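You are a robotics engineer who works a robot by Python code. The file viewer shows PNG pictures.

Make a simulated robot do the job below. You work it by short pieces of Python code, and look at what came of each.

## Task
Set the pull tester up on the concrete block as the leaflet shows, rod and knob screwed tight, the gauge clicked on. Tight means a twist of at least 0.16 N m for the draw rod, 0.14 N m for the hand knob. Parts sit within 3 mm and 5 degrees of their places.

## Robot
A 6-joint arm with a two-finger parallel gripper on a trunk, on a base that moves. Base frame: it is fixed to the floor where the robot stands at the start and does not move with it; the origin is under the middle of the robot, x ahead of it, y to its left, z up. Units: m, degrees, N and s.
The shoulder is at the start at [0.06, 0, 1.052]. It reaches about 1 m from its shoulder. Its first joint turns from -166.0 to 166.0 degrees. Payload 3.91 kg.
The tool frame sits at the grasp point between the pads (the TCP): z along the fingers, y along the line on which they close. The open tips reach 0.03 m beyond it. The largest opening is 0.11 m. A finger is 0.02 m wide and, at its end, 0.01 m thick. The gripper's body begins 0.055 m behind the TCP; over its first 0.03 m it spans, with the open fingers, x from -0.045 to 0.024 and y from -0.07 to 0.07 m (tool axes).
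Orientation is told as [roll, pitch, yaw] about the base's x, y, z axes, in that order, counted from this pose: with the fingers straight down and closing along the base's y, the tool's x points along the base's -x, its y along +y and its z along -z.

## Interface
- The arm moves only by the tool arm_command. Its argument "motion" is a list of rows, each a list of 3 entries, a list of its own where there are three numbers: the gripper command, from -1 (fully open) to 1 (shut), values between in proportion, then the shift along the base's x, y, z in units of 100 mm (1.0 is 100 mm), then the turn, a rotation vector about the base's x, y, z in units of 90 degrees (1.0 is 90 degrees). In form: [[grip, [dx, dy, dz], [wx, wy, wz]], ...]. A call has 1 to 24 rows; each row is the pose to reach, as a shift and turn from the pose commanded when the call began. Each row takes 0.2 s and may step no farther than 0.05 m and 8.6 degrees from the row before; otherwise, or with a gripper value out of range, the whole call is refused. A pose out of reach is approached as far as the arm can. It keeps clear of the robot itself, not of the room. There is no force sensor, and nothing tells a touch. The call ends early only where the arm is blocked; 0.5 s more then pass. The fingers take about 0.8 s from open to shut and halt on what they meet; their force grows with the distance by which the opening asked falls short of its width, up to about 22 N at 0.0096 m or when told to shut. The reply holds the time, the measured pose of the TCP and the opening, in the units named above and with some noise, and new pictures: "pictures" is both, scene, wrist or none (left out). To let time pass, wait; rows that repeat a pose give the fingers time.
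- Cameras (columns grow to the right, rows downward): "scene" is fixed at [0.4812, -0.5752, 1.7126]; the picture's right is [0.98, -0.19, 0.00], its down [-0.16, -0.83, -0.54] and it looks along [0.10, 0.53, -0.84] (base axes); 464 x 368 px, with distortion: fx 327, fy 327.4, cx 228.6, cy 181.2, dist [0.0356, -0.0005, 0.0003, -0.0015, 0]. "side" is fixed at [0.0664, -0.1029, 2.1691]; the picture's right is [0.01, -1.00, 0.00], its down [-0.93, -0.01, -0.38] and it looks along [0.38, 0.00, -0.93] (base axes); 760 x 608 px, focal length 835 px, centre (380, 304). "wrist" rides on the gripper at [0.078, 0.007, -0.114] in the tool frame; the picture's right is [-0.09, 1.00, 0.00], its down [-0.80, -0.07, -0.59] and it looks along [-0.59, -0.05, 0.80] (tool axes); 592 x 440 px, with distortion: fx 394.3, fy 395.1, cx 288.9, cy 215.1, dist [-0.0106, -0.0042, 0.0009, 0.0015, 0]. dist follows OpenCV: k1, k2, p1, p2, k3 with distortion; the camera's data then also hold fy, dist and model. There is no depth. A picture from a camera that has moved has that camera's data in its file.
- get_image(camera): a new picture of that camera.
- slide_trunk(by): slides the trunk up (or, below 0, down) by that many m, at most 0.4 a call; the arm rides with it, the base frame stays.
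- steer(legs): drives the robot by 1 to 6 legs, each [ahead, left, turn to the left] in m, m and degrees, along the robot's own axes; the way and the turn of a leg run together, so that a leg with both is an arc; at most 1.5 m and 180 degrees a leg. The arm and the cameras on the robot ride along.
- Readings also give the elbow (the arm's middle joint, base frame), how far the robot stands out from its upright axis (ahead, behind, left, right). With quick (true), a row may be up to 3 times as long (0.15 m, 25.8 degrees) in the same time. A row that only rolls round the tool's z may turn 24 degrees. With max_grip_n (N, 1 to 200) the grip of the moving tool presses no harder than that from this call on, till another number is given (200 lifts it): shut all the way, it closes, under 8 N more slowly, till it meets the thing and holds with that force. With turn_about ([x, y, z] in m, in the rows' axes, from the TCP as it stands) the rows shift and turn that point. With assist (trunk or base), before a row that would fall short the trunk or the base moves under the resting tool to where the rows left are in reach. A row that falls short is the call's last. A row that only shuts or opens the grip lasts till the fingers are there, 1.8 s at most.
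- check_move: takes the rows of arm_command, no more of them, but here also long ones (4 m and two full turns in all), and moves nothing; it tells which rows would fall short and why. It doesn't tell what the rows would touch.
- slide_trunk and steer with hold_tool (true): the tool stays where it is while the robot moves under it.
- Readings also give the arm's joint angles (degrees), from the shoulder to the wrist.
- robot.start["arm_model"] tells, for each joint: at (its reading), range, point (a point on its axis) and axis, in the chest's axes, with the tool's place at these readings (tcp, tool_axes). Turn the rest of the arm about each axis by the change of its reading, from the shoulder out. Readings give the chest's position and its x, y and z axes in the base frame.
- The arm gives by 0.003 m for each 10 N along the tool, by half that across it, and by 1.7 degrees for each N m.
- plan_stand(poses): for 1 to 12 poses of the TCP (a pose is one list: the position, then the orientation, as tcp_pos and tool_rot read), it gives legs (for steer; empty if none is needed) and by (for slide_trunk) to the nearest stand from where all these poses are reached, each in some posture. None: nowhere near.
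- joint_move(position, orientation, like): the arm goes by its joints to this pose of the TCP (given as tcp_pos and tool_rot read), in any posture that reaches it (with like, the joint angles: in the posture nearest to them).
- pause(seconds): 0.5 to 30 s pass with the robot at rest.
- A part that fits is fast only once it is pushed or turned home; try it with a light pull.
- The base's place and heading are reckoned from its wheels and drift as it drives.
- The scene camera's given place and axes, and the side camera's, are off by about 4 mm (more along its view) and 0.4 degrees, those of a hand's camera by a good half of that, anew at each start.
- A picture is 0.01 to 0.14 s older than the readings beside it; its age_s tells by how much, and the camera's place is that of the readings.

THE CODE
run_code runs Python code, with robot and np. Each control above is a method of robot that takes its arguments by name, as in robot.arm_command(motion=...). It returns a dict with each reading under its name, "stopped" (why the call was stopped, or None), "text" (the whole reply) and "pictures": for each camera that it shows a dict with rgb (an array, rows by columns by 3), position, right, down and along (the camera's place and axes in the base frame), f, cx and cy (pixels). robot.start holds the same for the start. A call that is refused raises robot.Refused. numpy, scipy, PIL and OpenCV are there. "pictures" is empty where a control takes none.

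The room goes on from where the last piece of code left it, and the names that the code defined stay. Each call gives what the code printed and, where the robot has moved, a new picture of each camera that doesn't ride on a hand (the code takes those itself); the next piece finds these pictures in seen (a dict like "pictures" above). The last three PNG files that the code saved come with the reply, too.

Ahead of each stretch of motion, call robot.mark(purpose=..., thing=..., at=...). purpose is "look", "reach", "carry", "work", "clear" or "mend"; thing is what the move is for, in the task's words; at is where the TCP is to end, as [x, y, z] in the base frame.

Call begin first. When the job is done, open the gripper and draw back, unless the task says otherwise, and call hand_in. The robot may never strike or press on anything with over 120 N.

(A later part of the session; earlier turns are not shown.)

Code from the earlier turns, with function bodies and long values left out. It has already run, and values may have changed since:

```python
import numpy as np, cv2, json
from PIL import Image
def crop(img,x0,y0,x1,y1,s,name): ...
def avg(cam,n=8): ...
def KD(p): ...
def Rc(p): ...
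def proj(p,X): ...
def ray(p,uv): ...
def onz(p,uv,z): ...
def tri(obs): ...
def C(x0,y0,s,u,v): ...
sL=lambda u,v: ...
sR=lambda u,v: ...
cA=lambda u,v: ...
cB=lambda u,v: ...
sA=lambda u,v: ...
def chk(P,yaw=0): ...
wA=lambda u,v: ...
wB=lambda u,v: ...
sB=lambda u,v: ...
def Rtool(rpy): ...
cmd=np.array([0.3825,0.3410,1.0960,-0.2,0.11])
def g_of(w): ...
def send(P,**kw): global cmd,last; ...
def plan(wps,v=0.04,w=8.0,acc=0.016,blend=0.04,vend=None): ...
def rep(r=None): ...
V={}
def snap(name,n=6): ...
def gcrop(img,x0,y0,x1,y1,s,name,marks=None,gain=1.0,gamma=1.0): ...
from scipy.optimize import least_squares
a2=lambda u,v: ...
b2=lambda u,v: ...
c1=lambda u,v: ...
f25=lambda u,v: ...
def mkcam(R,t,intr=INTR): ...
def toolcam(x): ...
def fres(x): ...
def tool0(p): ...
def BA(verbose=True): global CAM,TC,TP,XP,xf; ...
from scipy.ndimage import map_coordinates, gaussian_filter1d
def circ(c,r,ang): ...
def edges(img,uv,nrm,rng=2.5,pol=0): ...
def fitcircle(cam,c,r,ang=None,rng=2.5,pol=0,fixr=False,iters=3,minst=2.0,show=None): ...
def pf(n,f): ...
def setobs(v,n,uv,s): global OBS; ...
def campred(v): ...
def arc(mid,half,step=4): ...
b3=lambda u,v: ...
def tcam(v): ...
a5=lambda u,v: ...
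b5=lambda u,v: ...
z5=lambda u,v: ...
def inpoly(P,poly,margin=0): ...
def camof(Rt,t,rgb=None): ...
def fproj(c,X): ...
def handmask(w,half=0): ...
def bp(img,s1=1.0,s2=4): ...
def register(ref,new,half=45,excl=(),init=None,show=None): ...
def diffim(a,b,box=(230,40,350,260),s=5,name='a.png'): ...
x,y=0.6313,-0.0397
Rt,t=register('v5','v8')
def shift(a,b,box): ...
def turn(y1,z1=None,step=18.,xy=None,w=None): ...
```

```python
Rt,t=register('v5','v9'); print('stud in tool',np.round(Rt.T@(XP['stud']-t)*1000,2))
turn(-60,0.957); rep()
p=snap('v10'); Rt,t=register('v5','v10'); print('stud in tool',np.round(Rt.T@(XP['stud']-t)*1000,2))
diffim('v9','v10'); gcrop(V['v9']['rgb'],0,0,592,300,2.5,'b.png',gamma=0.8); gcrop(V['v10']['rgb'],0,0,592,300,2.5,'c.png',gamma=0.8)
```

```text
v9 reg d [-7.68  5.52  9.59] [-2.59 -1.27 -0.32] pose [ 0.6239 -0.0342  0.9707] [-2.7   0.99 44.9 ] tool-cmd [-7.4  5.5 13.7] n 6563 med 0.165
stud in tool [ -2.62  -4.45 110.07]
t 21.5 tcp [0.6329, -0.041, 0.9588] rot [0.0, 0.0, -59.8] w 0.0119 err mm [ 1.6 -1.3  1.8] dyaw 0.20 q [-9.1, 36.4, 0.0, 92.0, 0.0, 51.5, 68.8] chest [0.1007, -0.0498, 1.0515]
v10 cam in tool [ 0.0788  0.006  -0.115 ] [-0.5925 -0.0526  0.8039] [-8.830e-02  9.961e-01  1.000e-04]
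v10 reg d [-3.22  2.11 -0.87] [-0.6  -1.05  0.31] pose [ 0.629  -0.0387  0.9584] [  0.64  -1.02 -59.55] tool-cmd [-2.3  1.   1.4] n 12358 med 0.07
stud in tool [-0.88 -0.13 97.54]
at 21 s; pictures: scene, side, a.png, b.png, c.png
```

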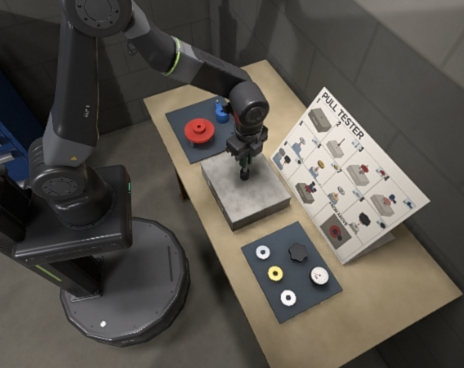

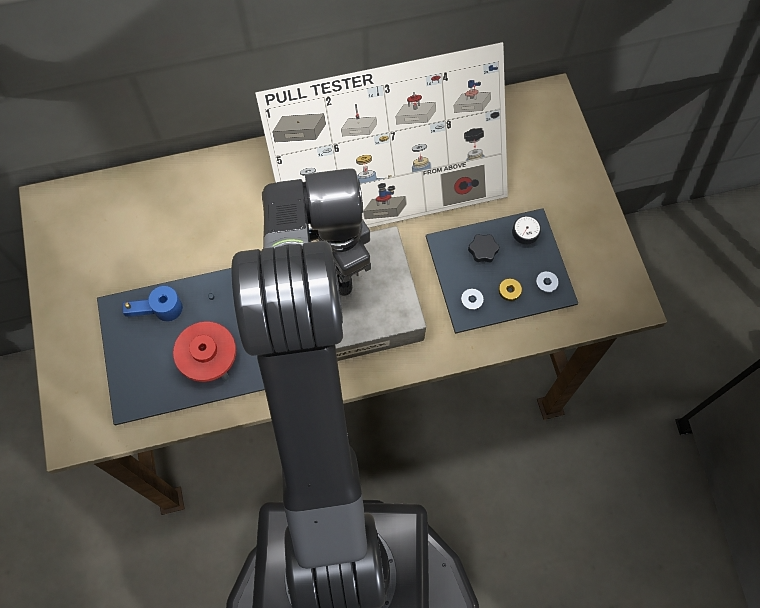

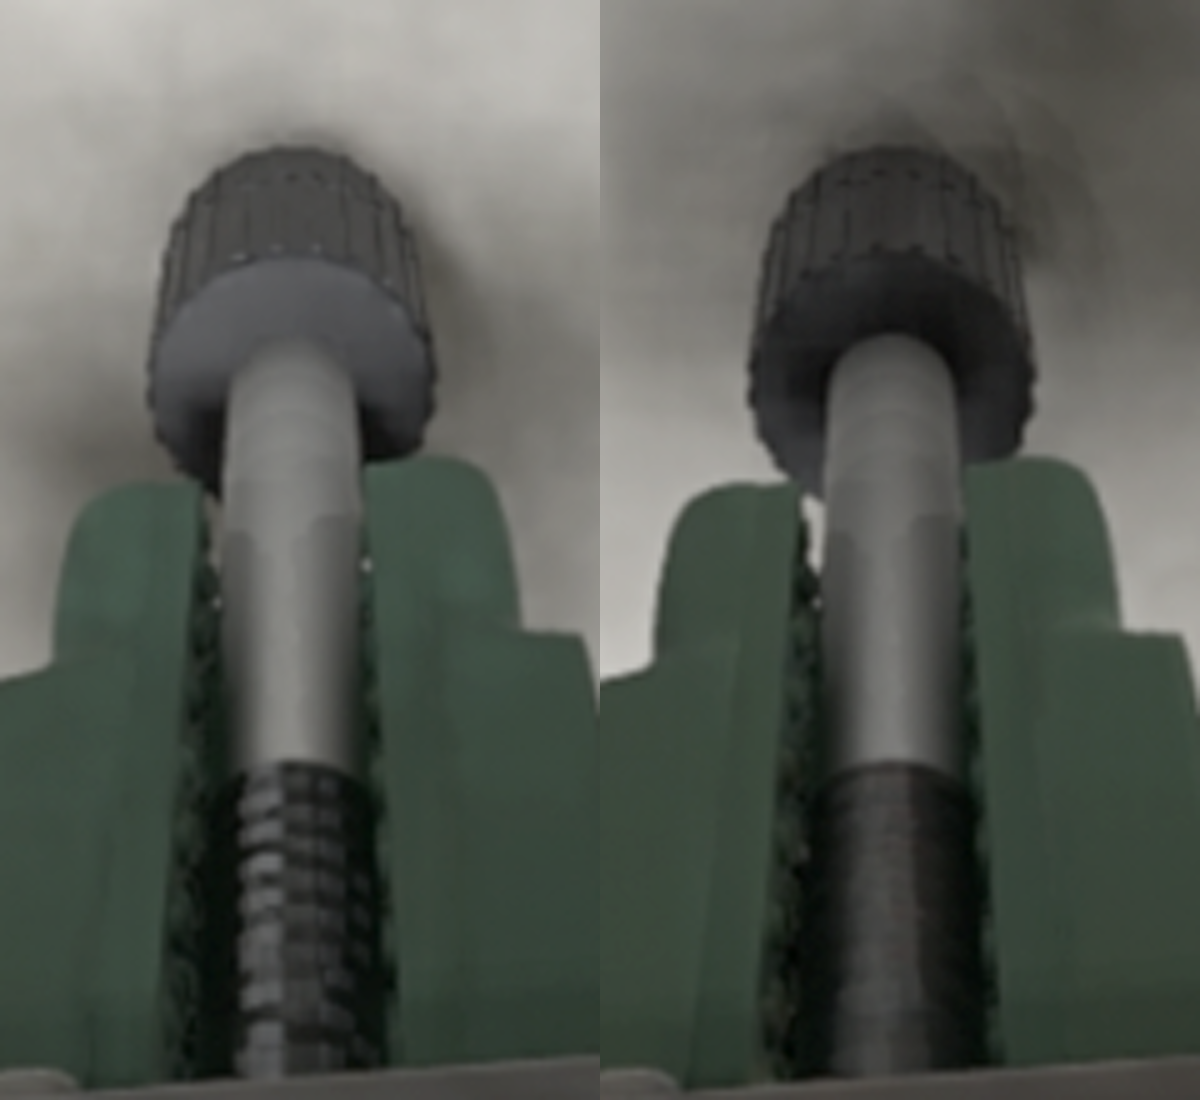

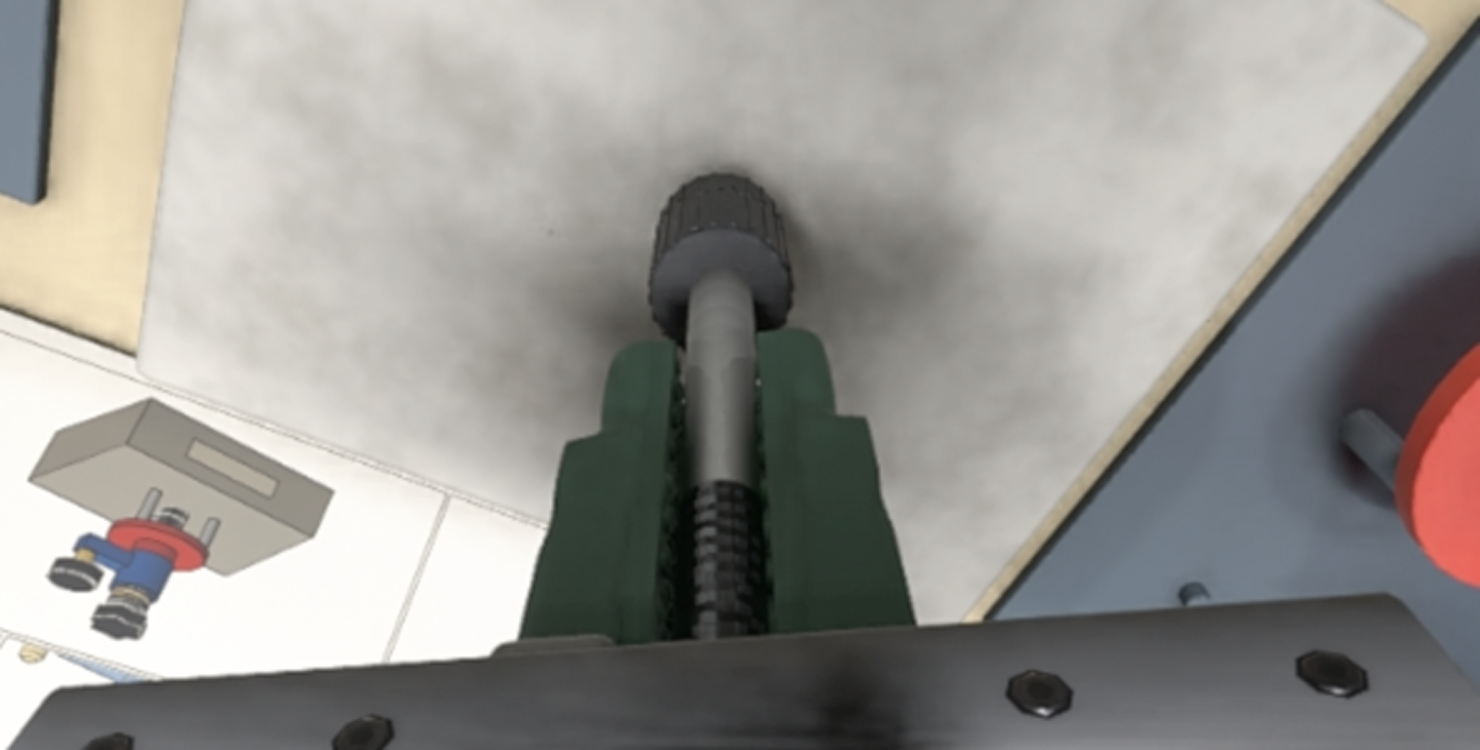

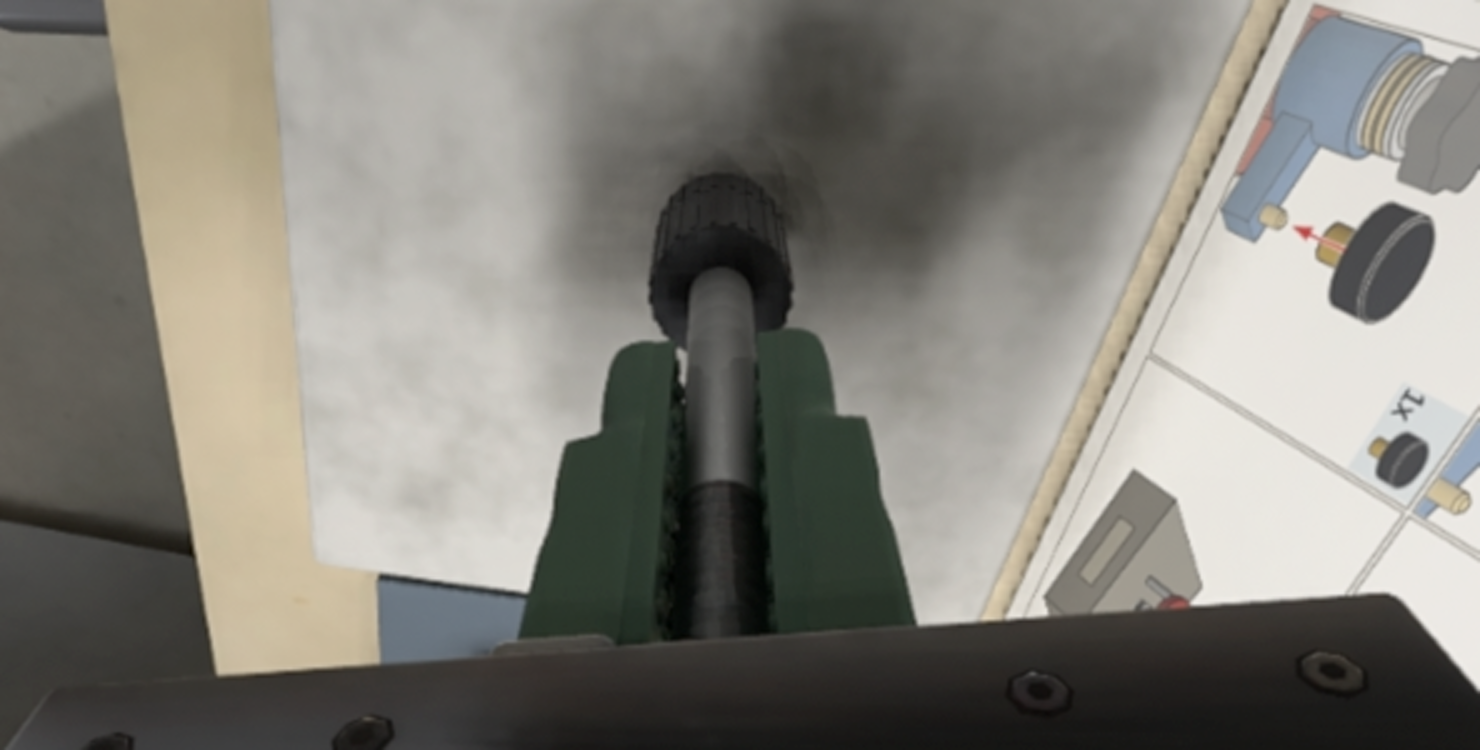

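```python
turn(-158,0.9568); rep()
p=snap('v11'); Rt,t=register('v8','v11'); print('stud in tool',np.round(Rt.T@(XP['stud']-t)*1000,2))
diffim('v10','v11'); gcrop(V['v11']['rgb'],0,0,592,300,2.5,'b.png',gamma=0.8)
im=V['v9']['rgb'][140:270,0:150][::-1,::-1].copy(); gcrop(im,0,0,150,130,8,'c.png',gamma=1.5)
```

```text
t 23.1 tcp [0.6312, -0.0415, 0.9586] rot [0.1, -0.1, -158.1] w 0.0119 err mm [-0.1 -1.8  1.8] dyaw -0.10 q [-9.1, 36.5, 0.0, 92.1, -0.1, 51.5, 167.2] chest [0.1021, -0.0501, 1.0521]
v11 cam in tool [ 0.077   0.0068 -0.1136] [-0.5919 -0.0532  0.8042] [-8.88e-02  9.96e-01  6.00e-04]
v11 reg d [0.47 2.17 0.24] [-0.08 -0.05  0.25] pose [ 0.6313 -0.0393  0.9586] [ 2.2000e-01 -3.0000e-02 -1.5792e+02] tool-cmd [-0.   0.4  1.8] n 27697 med 0.057
stud in tool [-0.46  0.69 97.7 ]
at 23 s; pictures: scene, side, a.png, b.png, c.png
```

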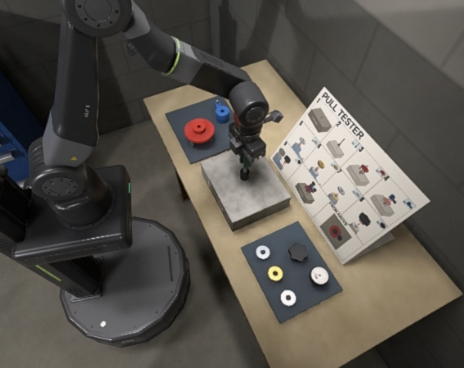

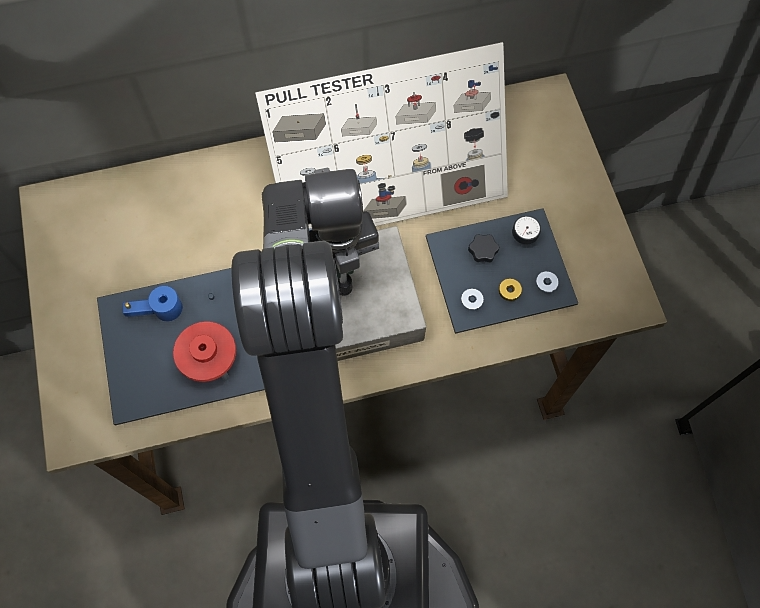

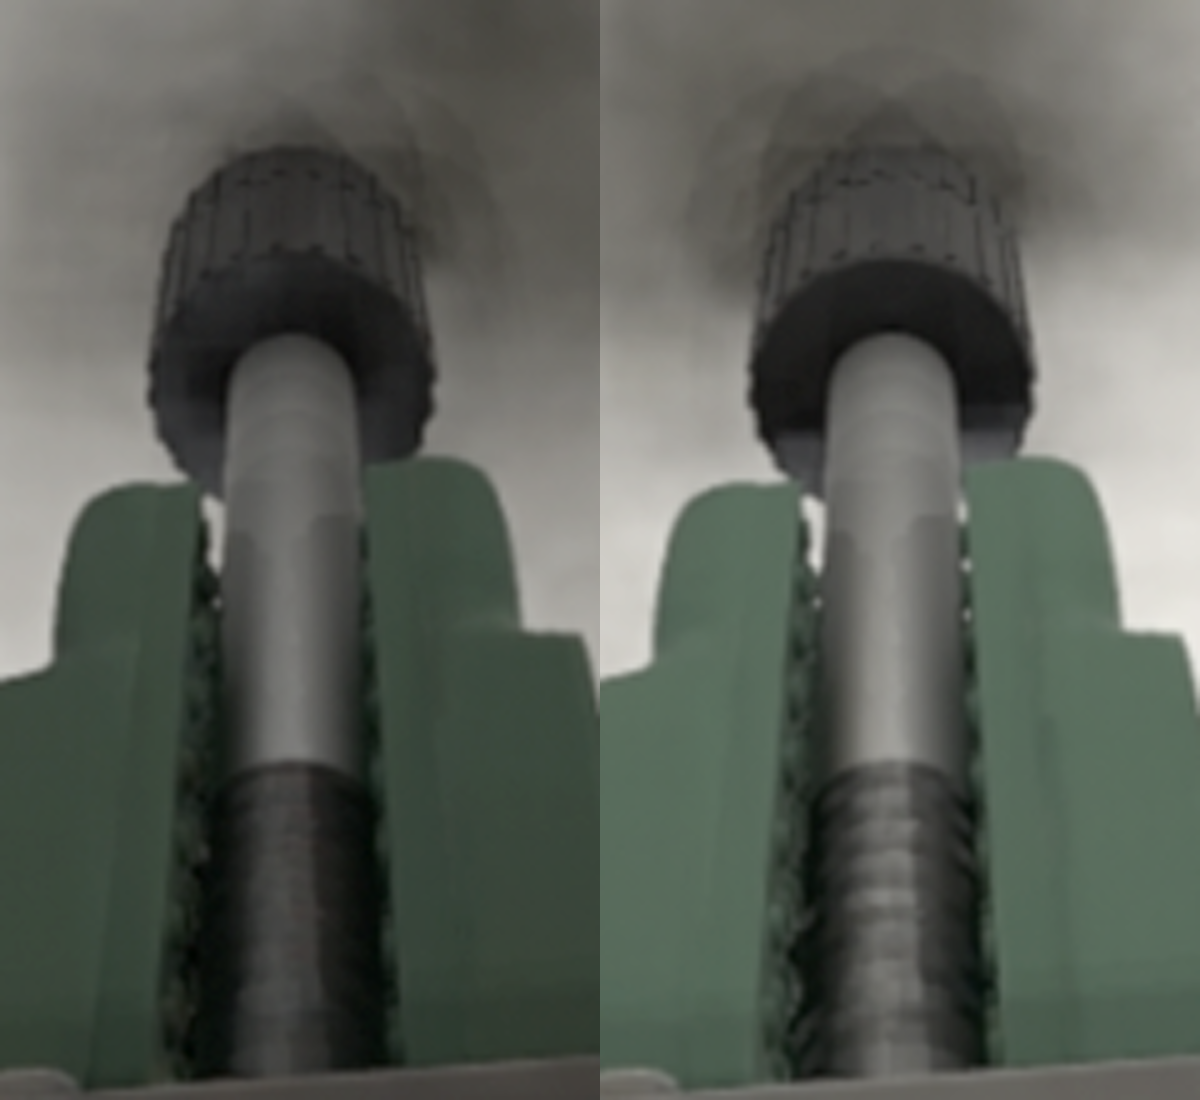

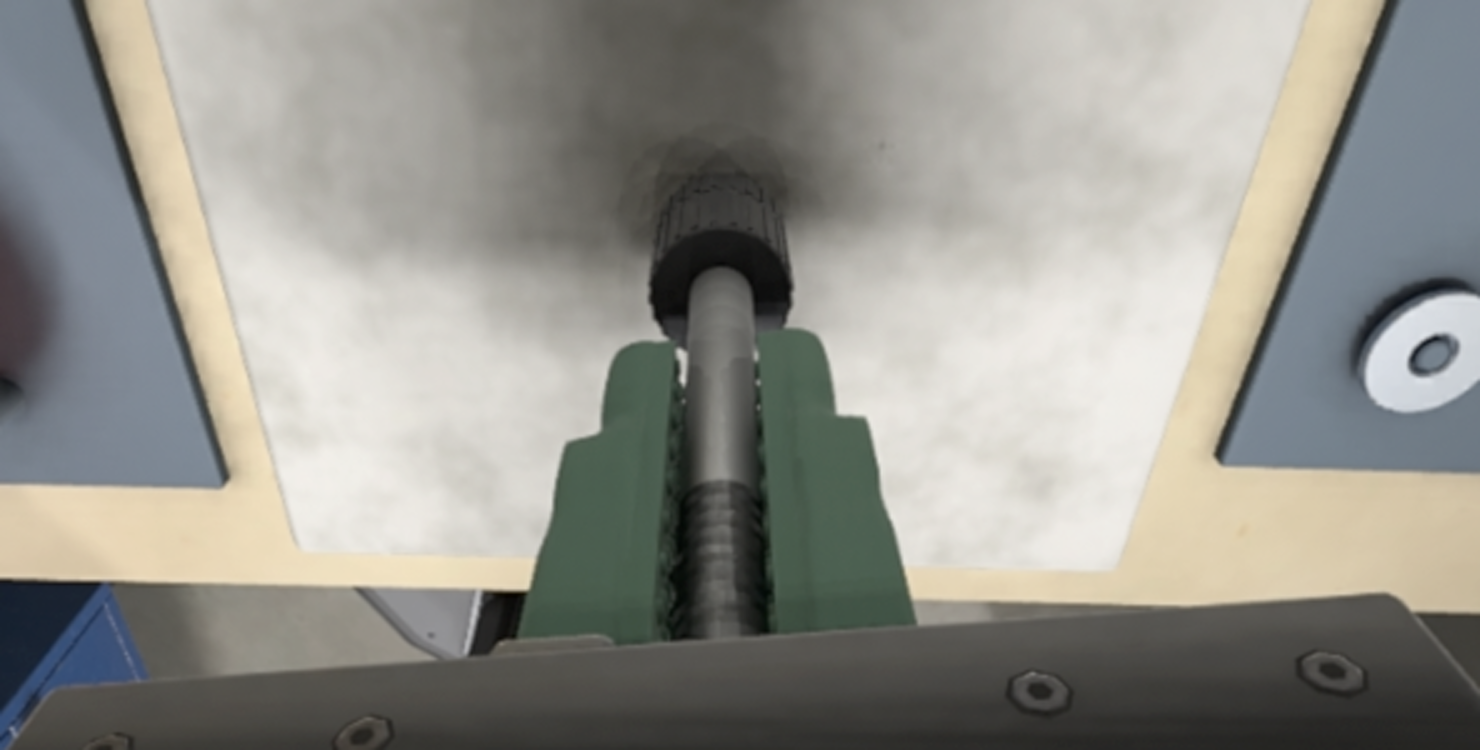

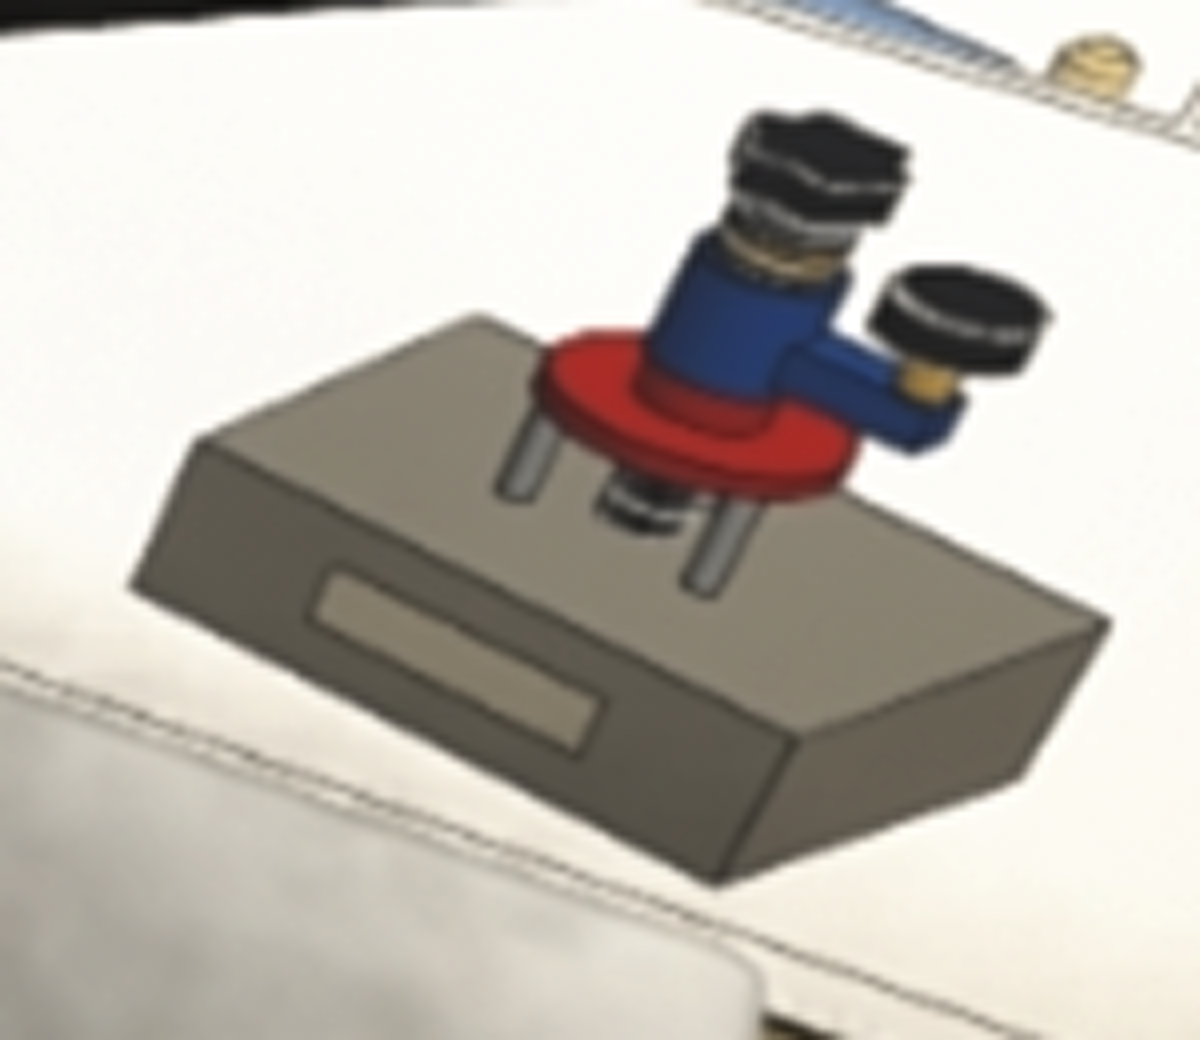

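```python
# projective camera of the leaflet's finished view (block frame: X right, Y back, Z up from the block's top)
Wb,Db,Hb=0.24,0.20,0.065
Xs=np.array([[-Wb/2,-Db/2,0],[Wb/2,-Db/2,0],[Wb/2,Db/2,0],[-Wb/2,Db/2,0],[-Wb/2,-Db/2,-Hb],[Wb/2,-Db/2,-Hb],[Wb/2,Db/2,-Hb]])
Us=np.array([[200,441],[797,742],[1111,622],[479,314],[131,586],[718,887],[1020,779]],float)
A=[]
for X,u in zip(Xs*10,(Us-600)/500):
    h=np.r_[X,1]; A+=[np.r_[h,0*h,-u[0]*h],np.r_[0*h,h,-u[1]*h]]
PM=np.linalg.svd(np.array(A))[2][-1].reshape(3,4)
def lp(X): h=np.c_[np.atleast_2d(X)*10,np.ones(len(np.atleast_2d(X)))]@PM.T; return h[:,:2]/h[:,2:]*500+600
print(np.round(lp(Xs)-Us,1))
for u in [(516,490),(701,587)]:
    s=least_squares(lambda x:lp([x[0],x[1],0])[0]-u,[0,0]); print('leg',s.x,np.degrees(np.arctan2(s.x[1],s.x[0])),np.hypot(*s.x))
print(lp([0,0,0]),lp([0,0,0.01]),lp([0,0,0.15]))
im=cv2.cvtColor(cv2.imread('c.png'),cv2.COLOR_BGR2RGB)
for (c,r,col) in [((0,0,0),0.014,(255,255,0)),((0,0,0.072),0.022,(0,255,0)),((0,0,0.117),0.025,(0,255,0)),((0,0,0.165),0.027,(0,255,255)),((0.064,0,0.135),0.025,(0,255,255))]:
    for u in lp(circ(c,r,np.arange(0,360,10.))): cv2.circle(im,tuple(int(round(k)) for k in u),2,col,-1)
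Image.fromarray(im).save('a.png')
im=V['v10']['rgb'][0:230,450:592]; gcrop(np.rot90(im).copy(),0,0,230,142,6,'b.png',gamma=1.2)
```

```text
[[ 0.1 -0.7]
 [ 0.8 -0.6]
 [-0.5  1.5]
 [-0.4 -0.1]
 [ 0.3  0.8]
 [-1.1  0.5]
 [ 0.9 -1.4]]
leg [-0.03869219 -0.01686793] -156.44512050810715 0.04220914927477879
leg [ 0.03607554 -0.02047828] -29.581408735519975 0.0414825785256769
[[638.84616416 528.56425062]] [[651.17367772 504.99745014]] [[830.75438385 161.68874866]]
at 23 s; pictures: a.png, b.png
```

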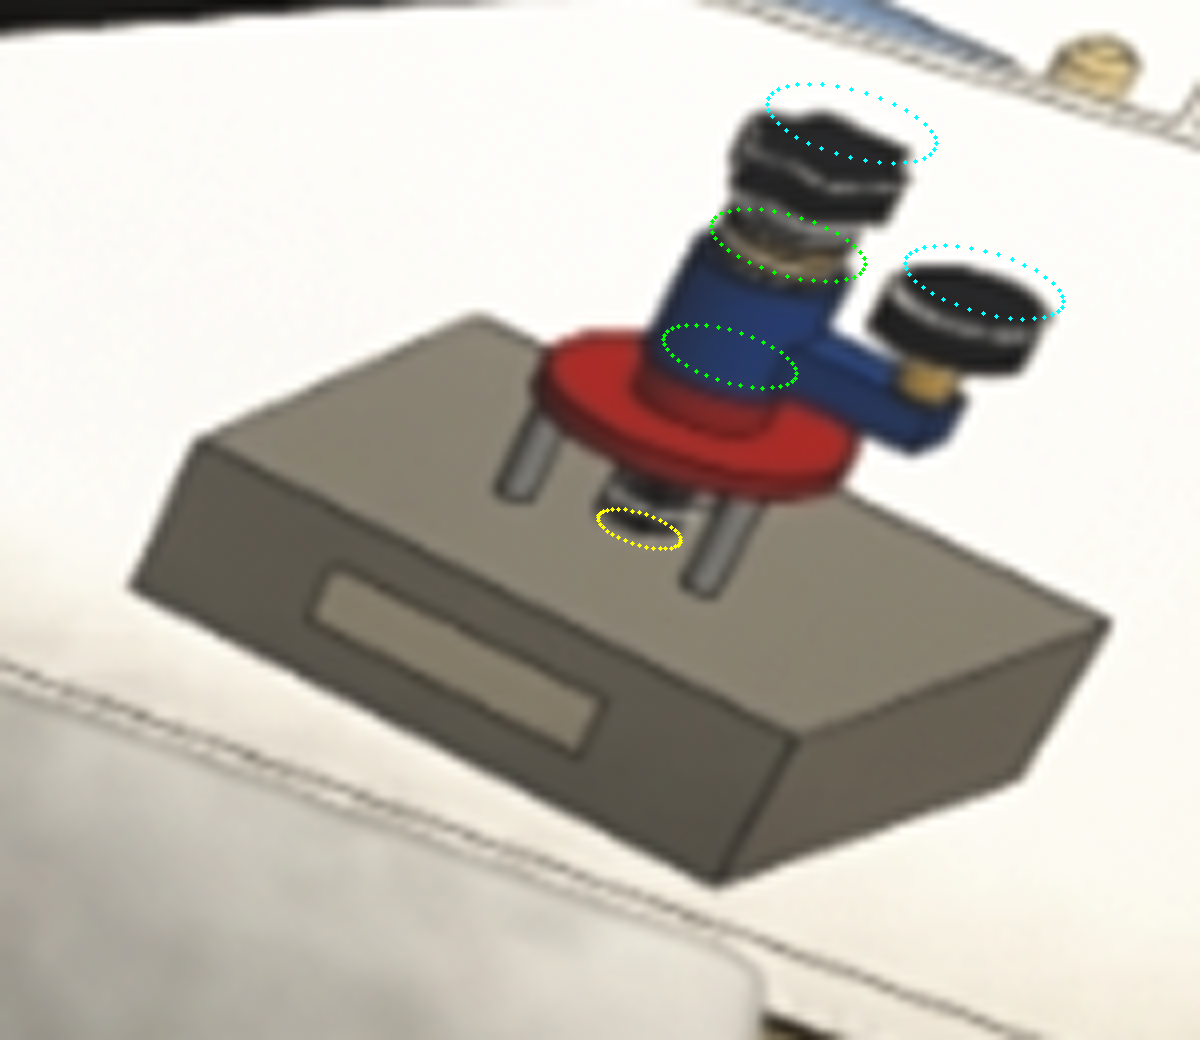

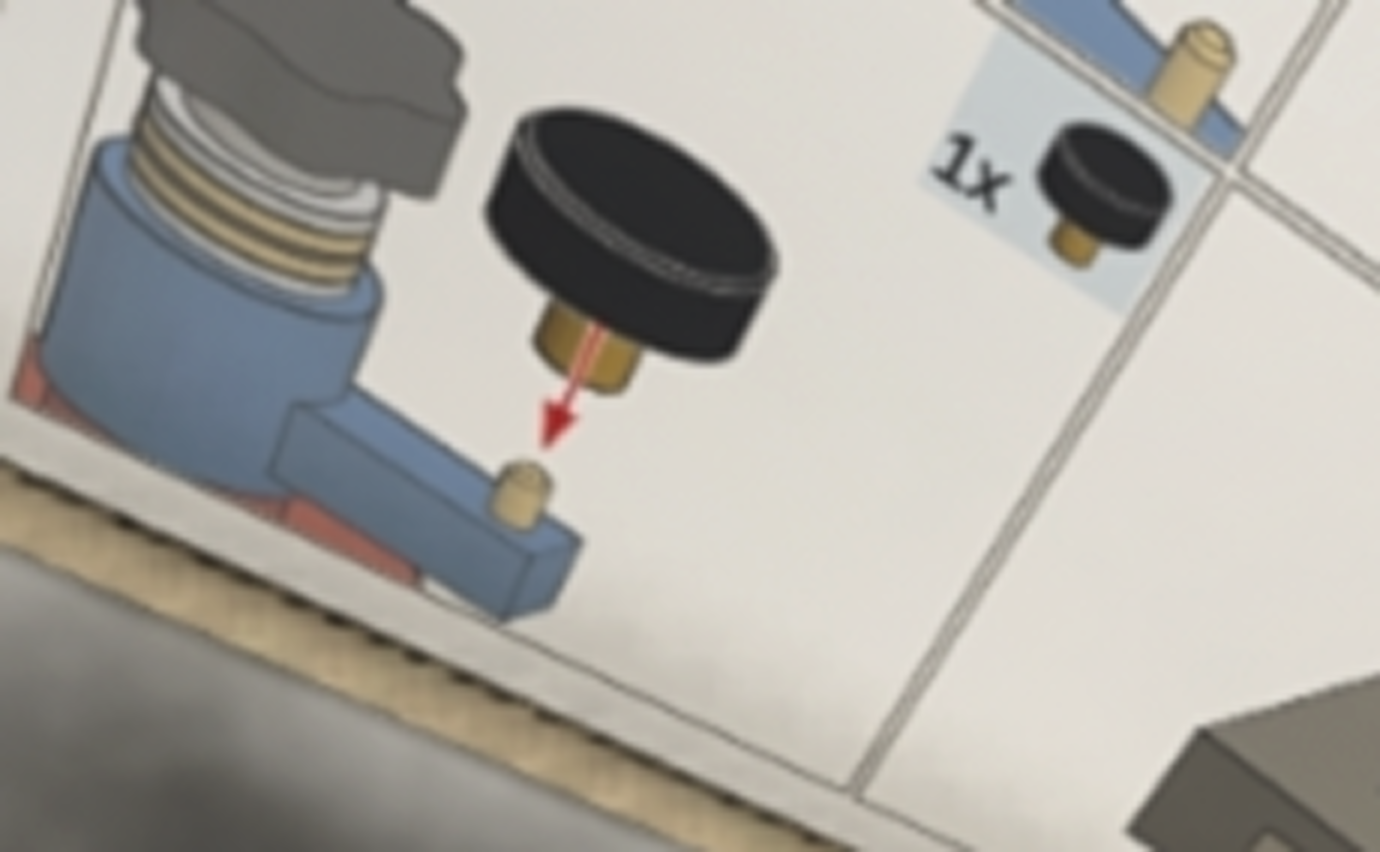

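```python
robot.mark(purpose='work',thing='draw rod',at=[0.6312,-0.0405,0.955])
def grip(w,**kw):
    q=cmd.copy(); q[4]=w; return send([q],**kw)
def rewind(y1,wopen,z=None,xy=None):
    q=cmd.copy(); q[4]=wopen; e=q.copy(); e[3]=y1
    if z is not None: e[2]=z
    if xy is not None: e[:2]=xy
    n=int(np.ceil(abs(y1-cmd[3])/23.5))
    return send(np.r_[[q],np.linspace(q,e,n+1)[1:]])
rewind(175,0.028); rep()
p=snap('v12'); Rt,t=register('v8','v12'); print('stud in tool',np.round(Rt.T@(XP['stud']-t)*1000,2))
diffim('v11','v12')
```

```text
t 27.2 tcp [0.6308, -0.0409, 0.9576] rot [0.3, -0.2, 175.4] w 0.0283 err mm [-0.5 -1.2  0.8] dyaw 0.40 q [-9.0, 36.6, 0.0, 92.2, -0.1, 51.4, -166.3] chest [0.1026, -0.0496, 1.0521]
v12 cam in tool [ 0.0775  0.0082 -0.1124] [-0.5922 -0.0555  0.8039] [-0.0882  0.9962  0.0038]
v12 reg d [0.78 0.52 0.19] [-0.08  0.14  0.08] pose [ 0.6314 -0.0407  0.957 ] [  0.32  -0.29 175.43] tool-cmd [ 0.1 -1.   0.2] n 47629 med 0.051
stud in tool [ 0.29 -0.75 96.08]
at 27 s; pictures: scene, side, a.png
```

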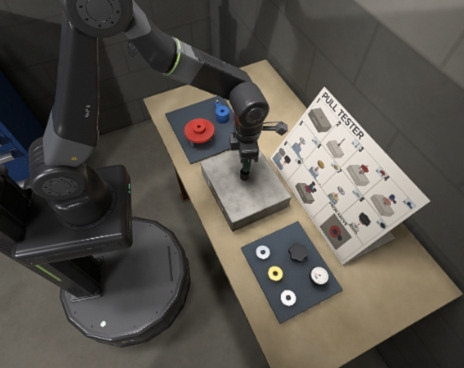

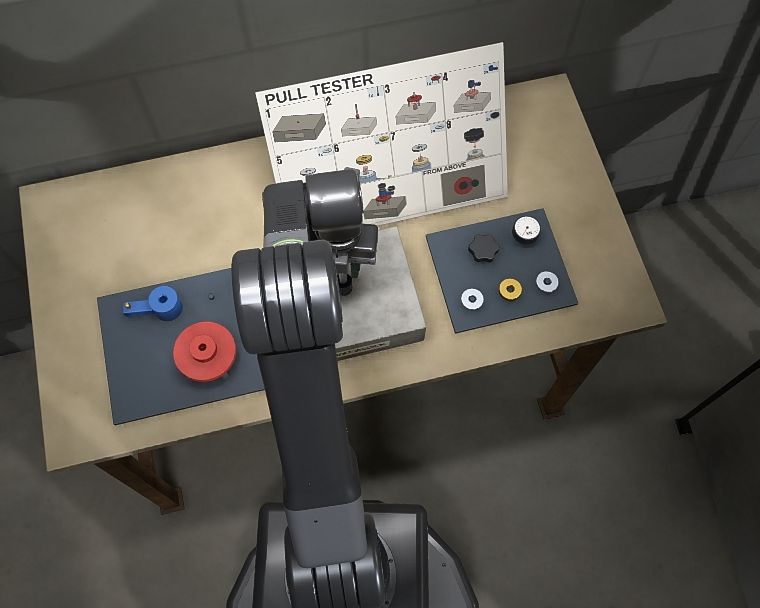

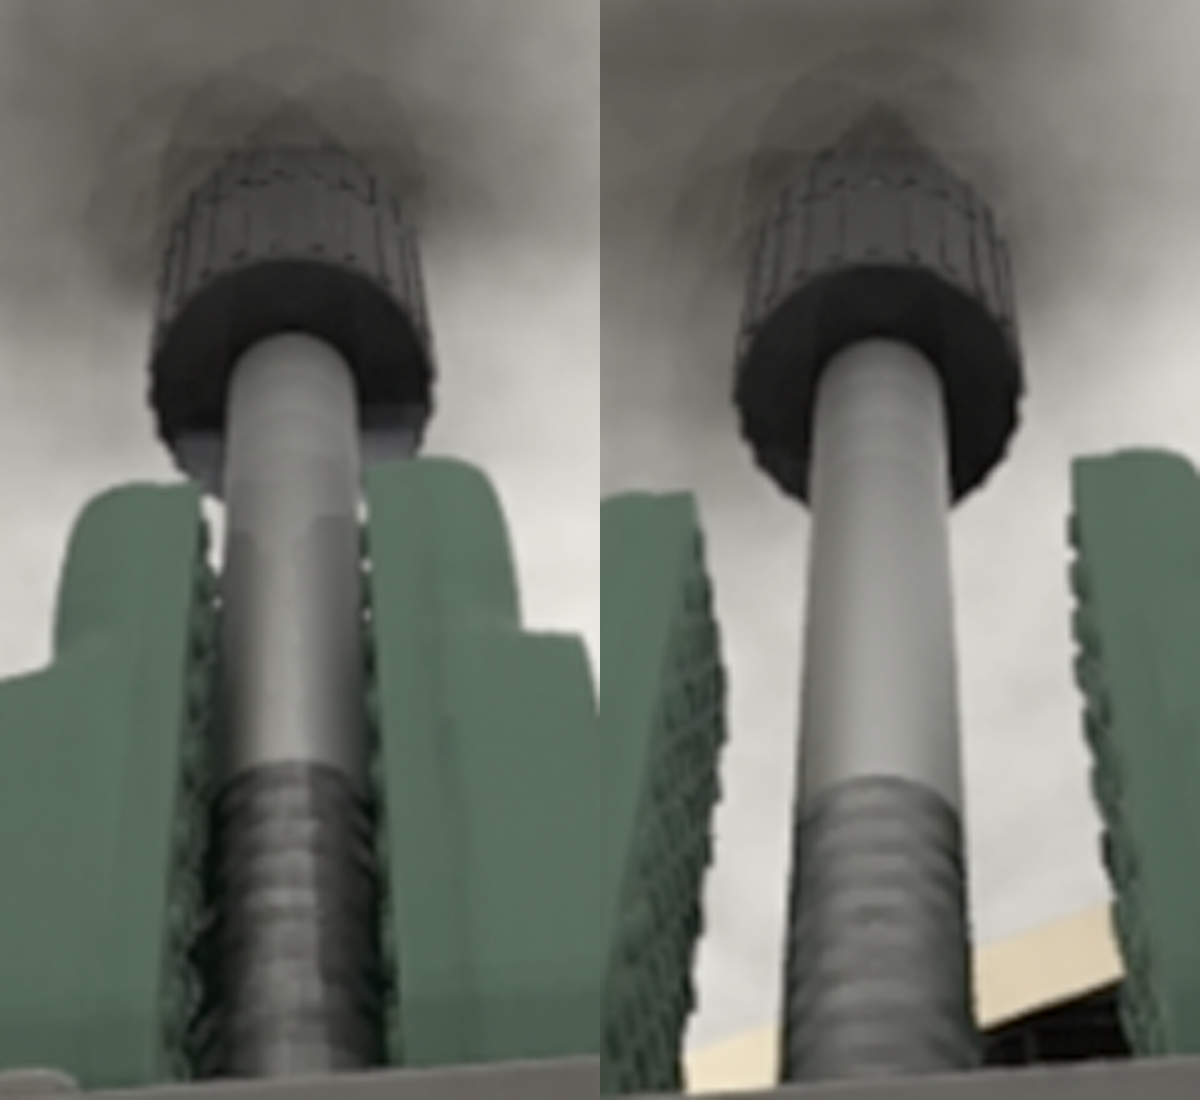

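```python
cmd_=cmd.copy(); q=cmd.copy(); q[1]=-0.0393; q[4]=0.014; q2=q.copy(); q2[4]=0; send([q,q2]); rep()
p=snap('v13')
turn(15,0.9555,step=20); rep()
p=snap('v14')
def strip(keys,box=(252,60,326,130),s=7,name='a.png',g=0.55):
    x0,y0,x1,y1=box
    ims=[cv2.resize(np.uint8(255*np.clip(V[k]['rgb'][y0:y1,x0:x1]/150.,0,1)**g),None,fx=s,fy=s,interpolation=cv2.INTER_CUBIC) for k in keys]
    Image.fromarray(np.vstack(ims)).save(name)
strip(['v13','v14'],s=9)
```

```text
t 28.4 tcp [0.6319, -0.0412, 0.9562] rot [-0.1, 0.0, 175.1] w 0.0112 err mm [ 0.6 -1.9 -0.6] dyaw 0.10 q [-9.0, 36.6, 0.0, 92.2, 0.1, 51.2, -166.2] chest [0.1018, -0.0485, 1.0527]
v13 cam in tool [ 0.0775  0.0066 -0.1138] [-0.5936 -0.0525  0.803 ] [-0.0882  0.9961 -0.    ]
t 30.4 tcp [0.6314, -0.0398, 0.9569] rot [-0.1, -0.1, 15.0] w 0.0112 err mm [ 0.1 -0.5  1.4] dyaw 0.00 q [-9.2, 36.5, 0.0, 92.4, 0.0, 50.9, -5.9] chest [0.1019, -0.0491, 1.0526]
v14 cam in tool [ 0.0785  0.0058 -0.1124] [-0.5931 -0.0524  0.8034] [-8.820e-02  9.961e-01 -2.000e-04]
at 30 s; pictures: scene, side, a.png
```

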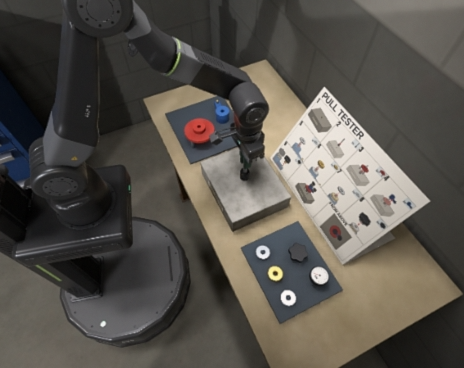

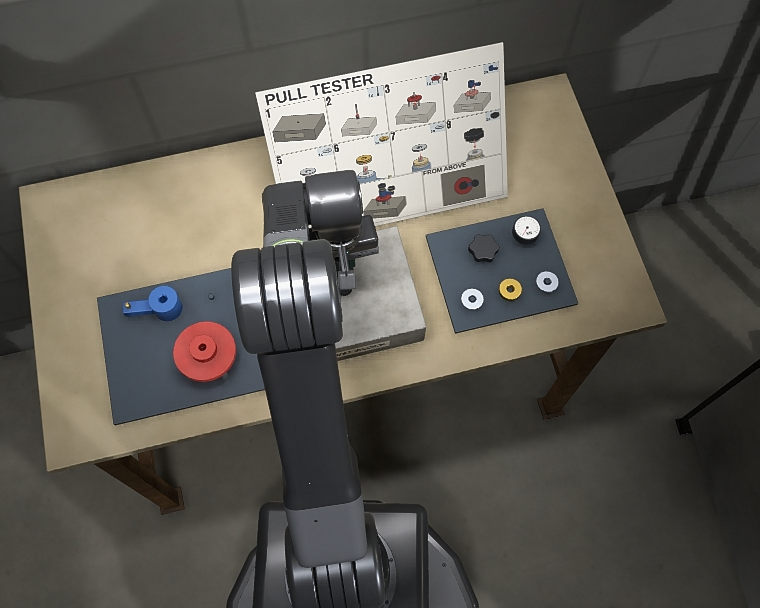

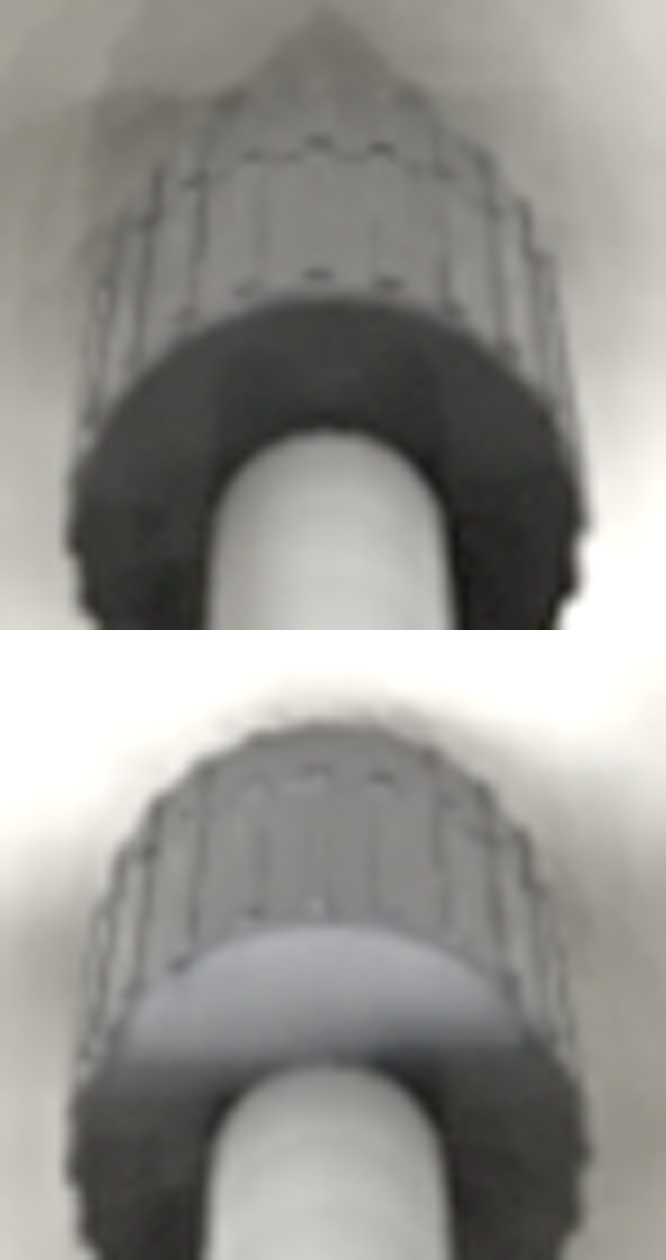

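```python
turn(-160,0.9545,step=20); rep()
p=snap('v15'); Rt,t=register('v11','v15')
strip(['v13','v15'],s=9); gcrop(V['v14']['rgb'],0,0,592,300,2.5,'b.png',gamma=1.0)
```

```text
t 32.6 tcp [0.6315, -0.04, 0.9555] rot [-0.1, -0.1, -159.8] w 0.0112 err mm [ 0.2 -0.7  1. ] dyaw 0.20 q [-9.1, 36.7, 0.0, 92.3, 0.0, 50.9, 169.0] chest [0.1015, -0.049, 1.0526]
v15 cam in tool [ 0.0767  0.0085 -0.1132] [-0.5912 -0.053   0.8047] [-0.0914  0.9958 -0.0016]
v15 reg d [0.04 1.58 0.26] [-0.22 -0.09  0.25] pose [ 0.6313 -0.0393  0.9553] [ 2.300e-01 -2.000e-02 -1.597e+02] tool-cmd [0.  0.  0.8] n 58708 med 0.043
at 33 s; pictures: scene, side, a.png, b.png
```

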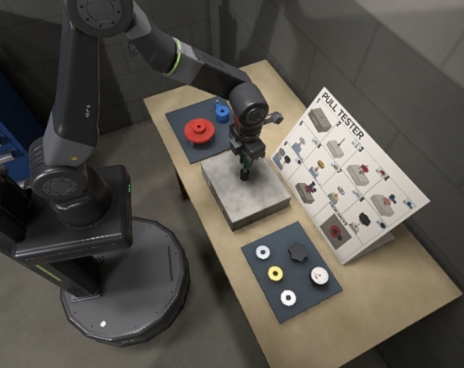

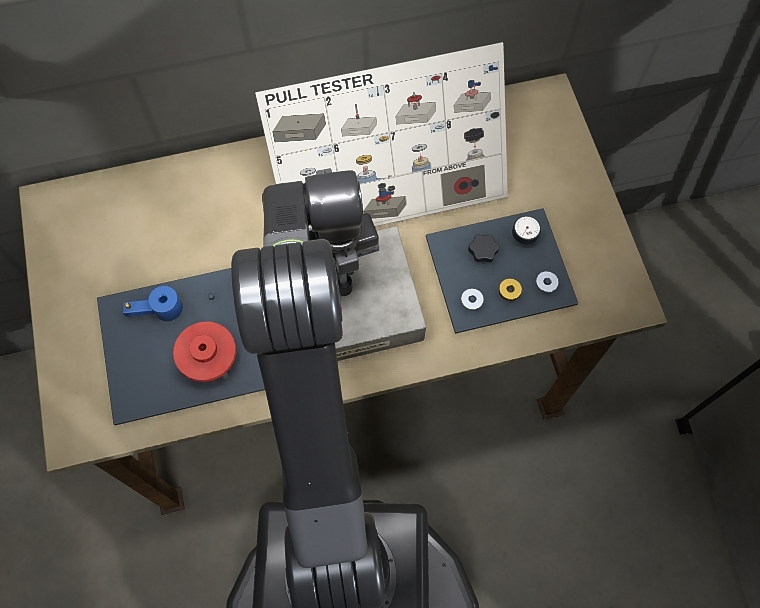

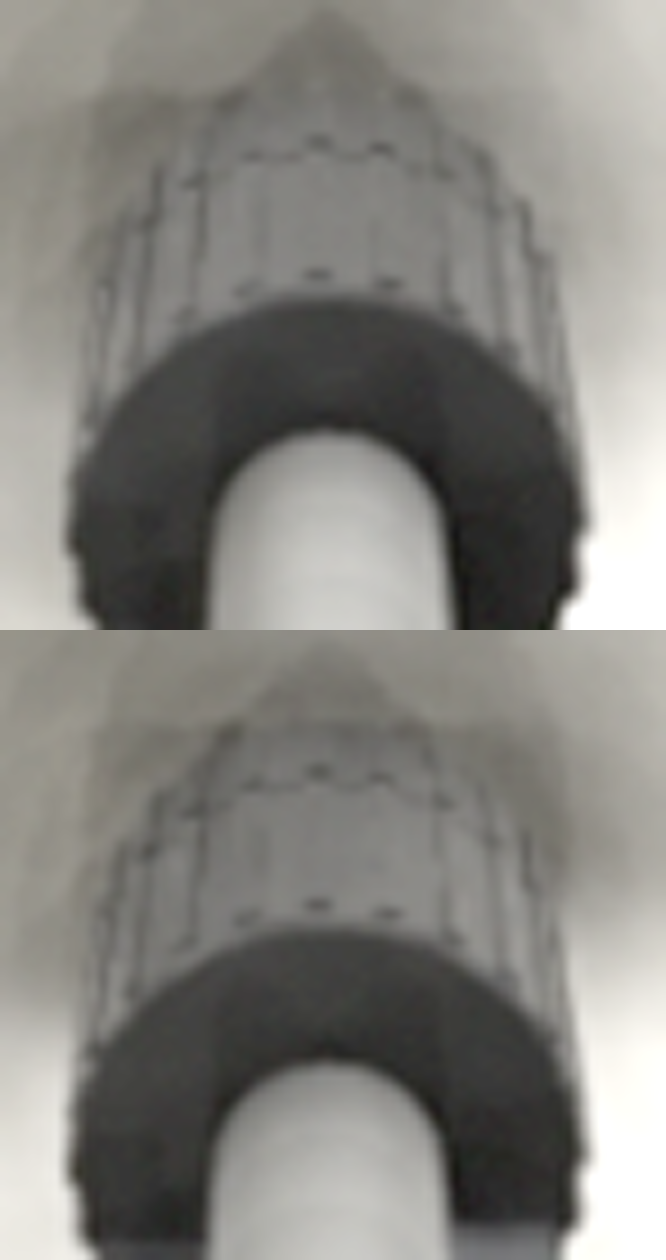

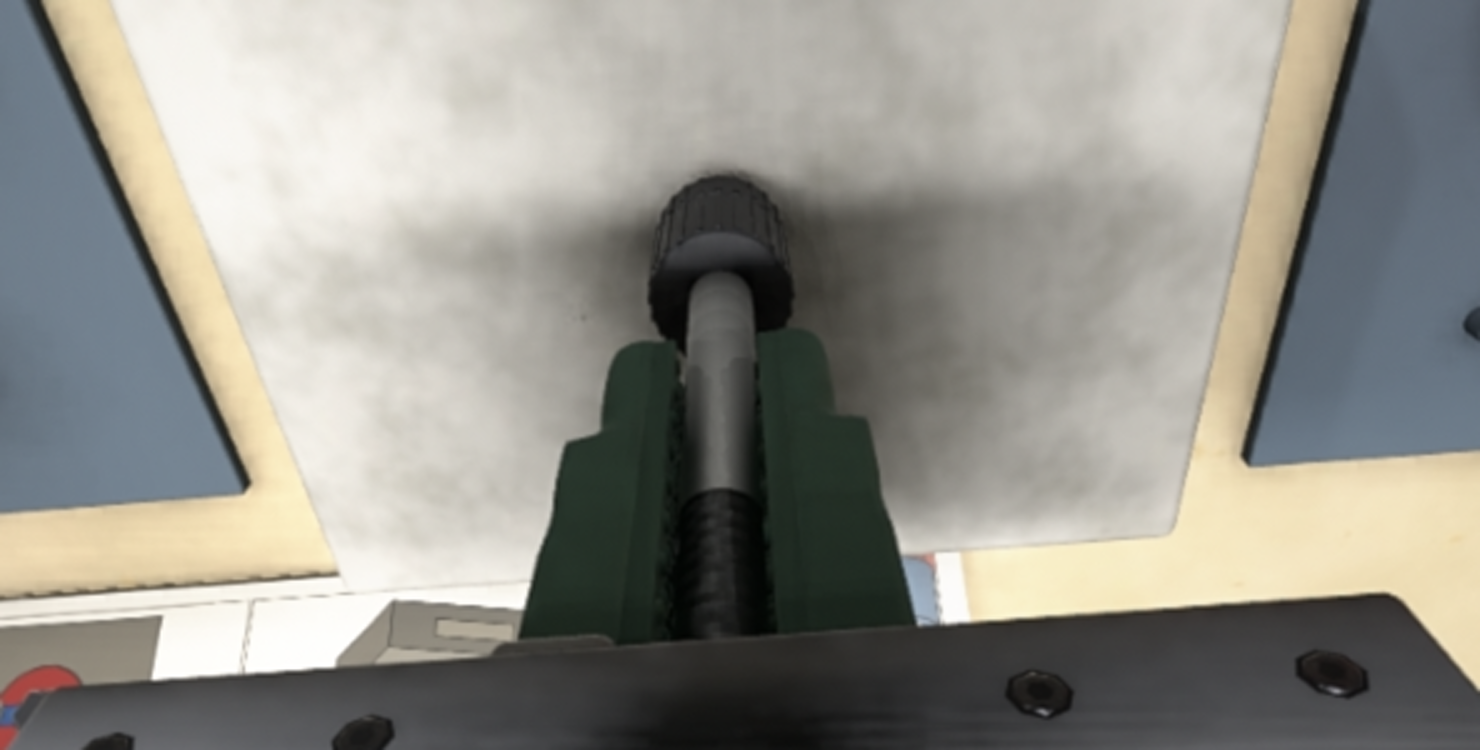

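```python
rewind(175,0.028); grip(0); rep()
p=snap('v16')
turn(35,0.9535,step=20); rep()
p=snap('v17'); strip(['v16','v17'],s=9)
```

```text
t 37.5 tcp [0.6323, -0.0403, 0.9545] rot [0.1, -0.4, 175.2] w 0.0113 err mm [ 1. -1.  0.] dyaw 0.20 q [-9.1, 36.9, 0.0, 92.1, 0.1, 51.2, -166.2] chest [0.1014, -0.0491, 1.0526]
v16 cam in tool [ 0.0756  0.008  -0.115 ] [-0.5907 -0.0526  0.8053] [-0.0855  0.9962  0.0023]
t 39.9 tcp [0.6313, -0.0406, 0.9535] rot [0.0, -0.3, 35.1] w 0.0112 err mm [ 0.  -1.3  0. ] dyaw 0.10 q [-9.1, 36.7, 0.0, 92.5, 0.1, 50.4, -26.3] chest [0.1018, -0.049, 1.0525]
v17 cam in tool [ 0.0787  0.0079 -0.1142] [-0.591  -0.0507  0.805 ] [-8.610e-02  9.963e-01 -5.000e-04]
at 40 s; pictures: scene, side, a.png
```

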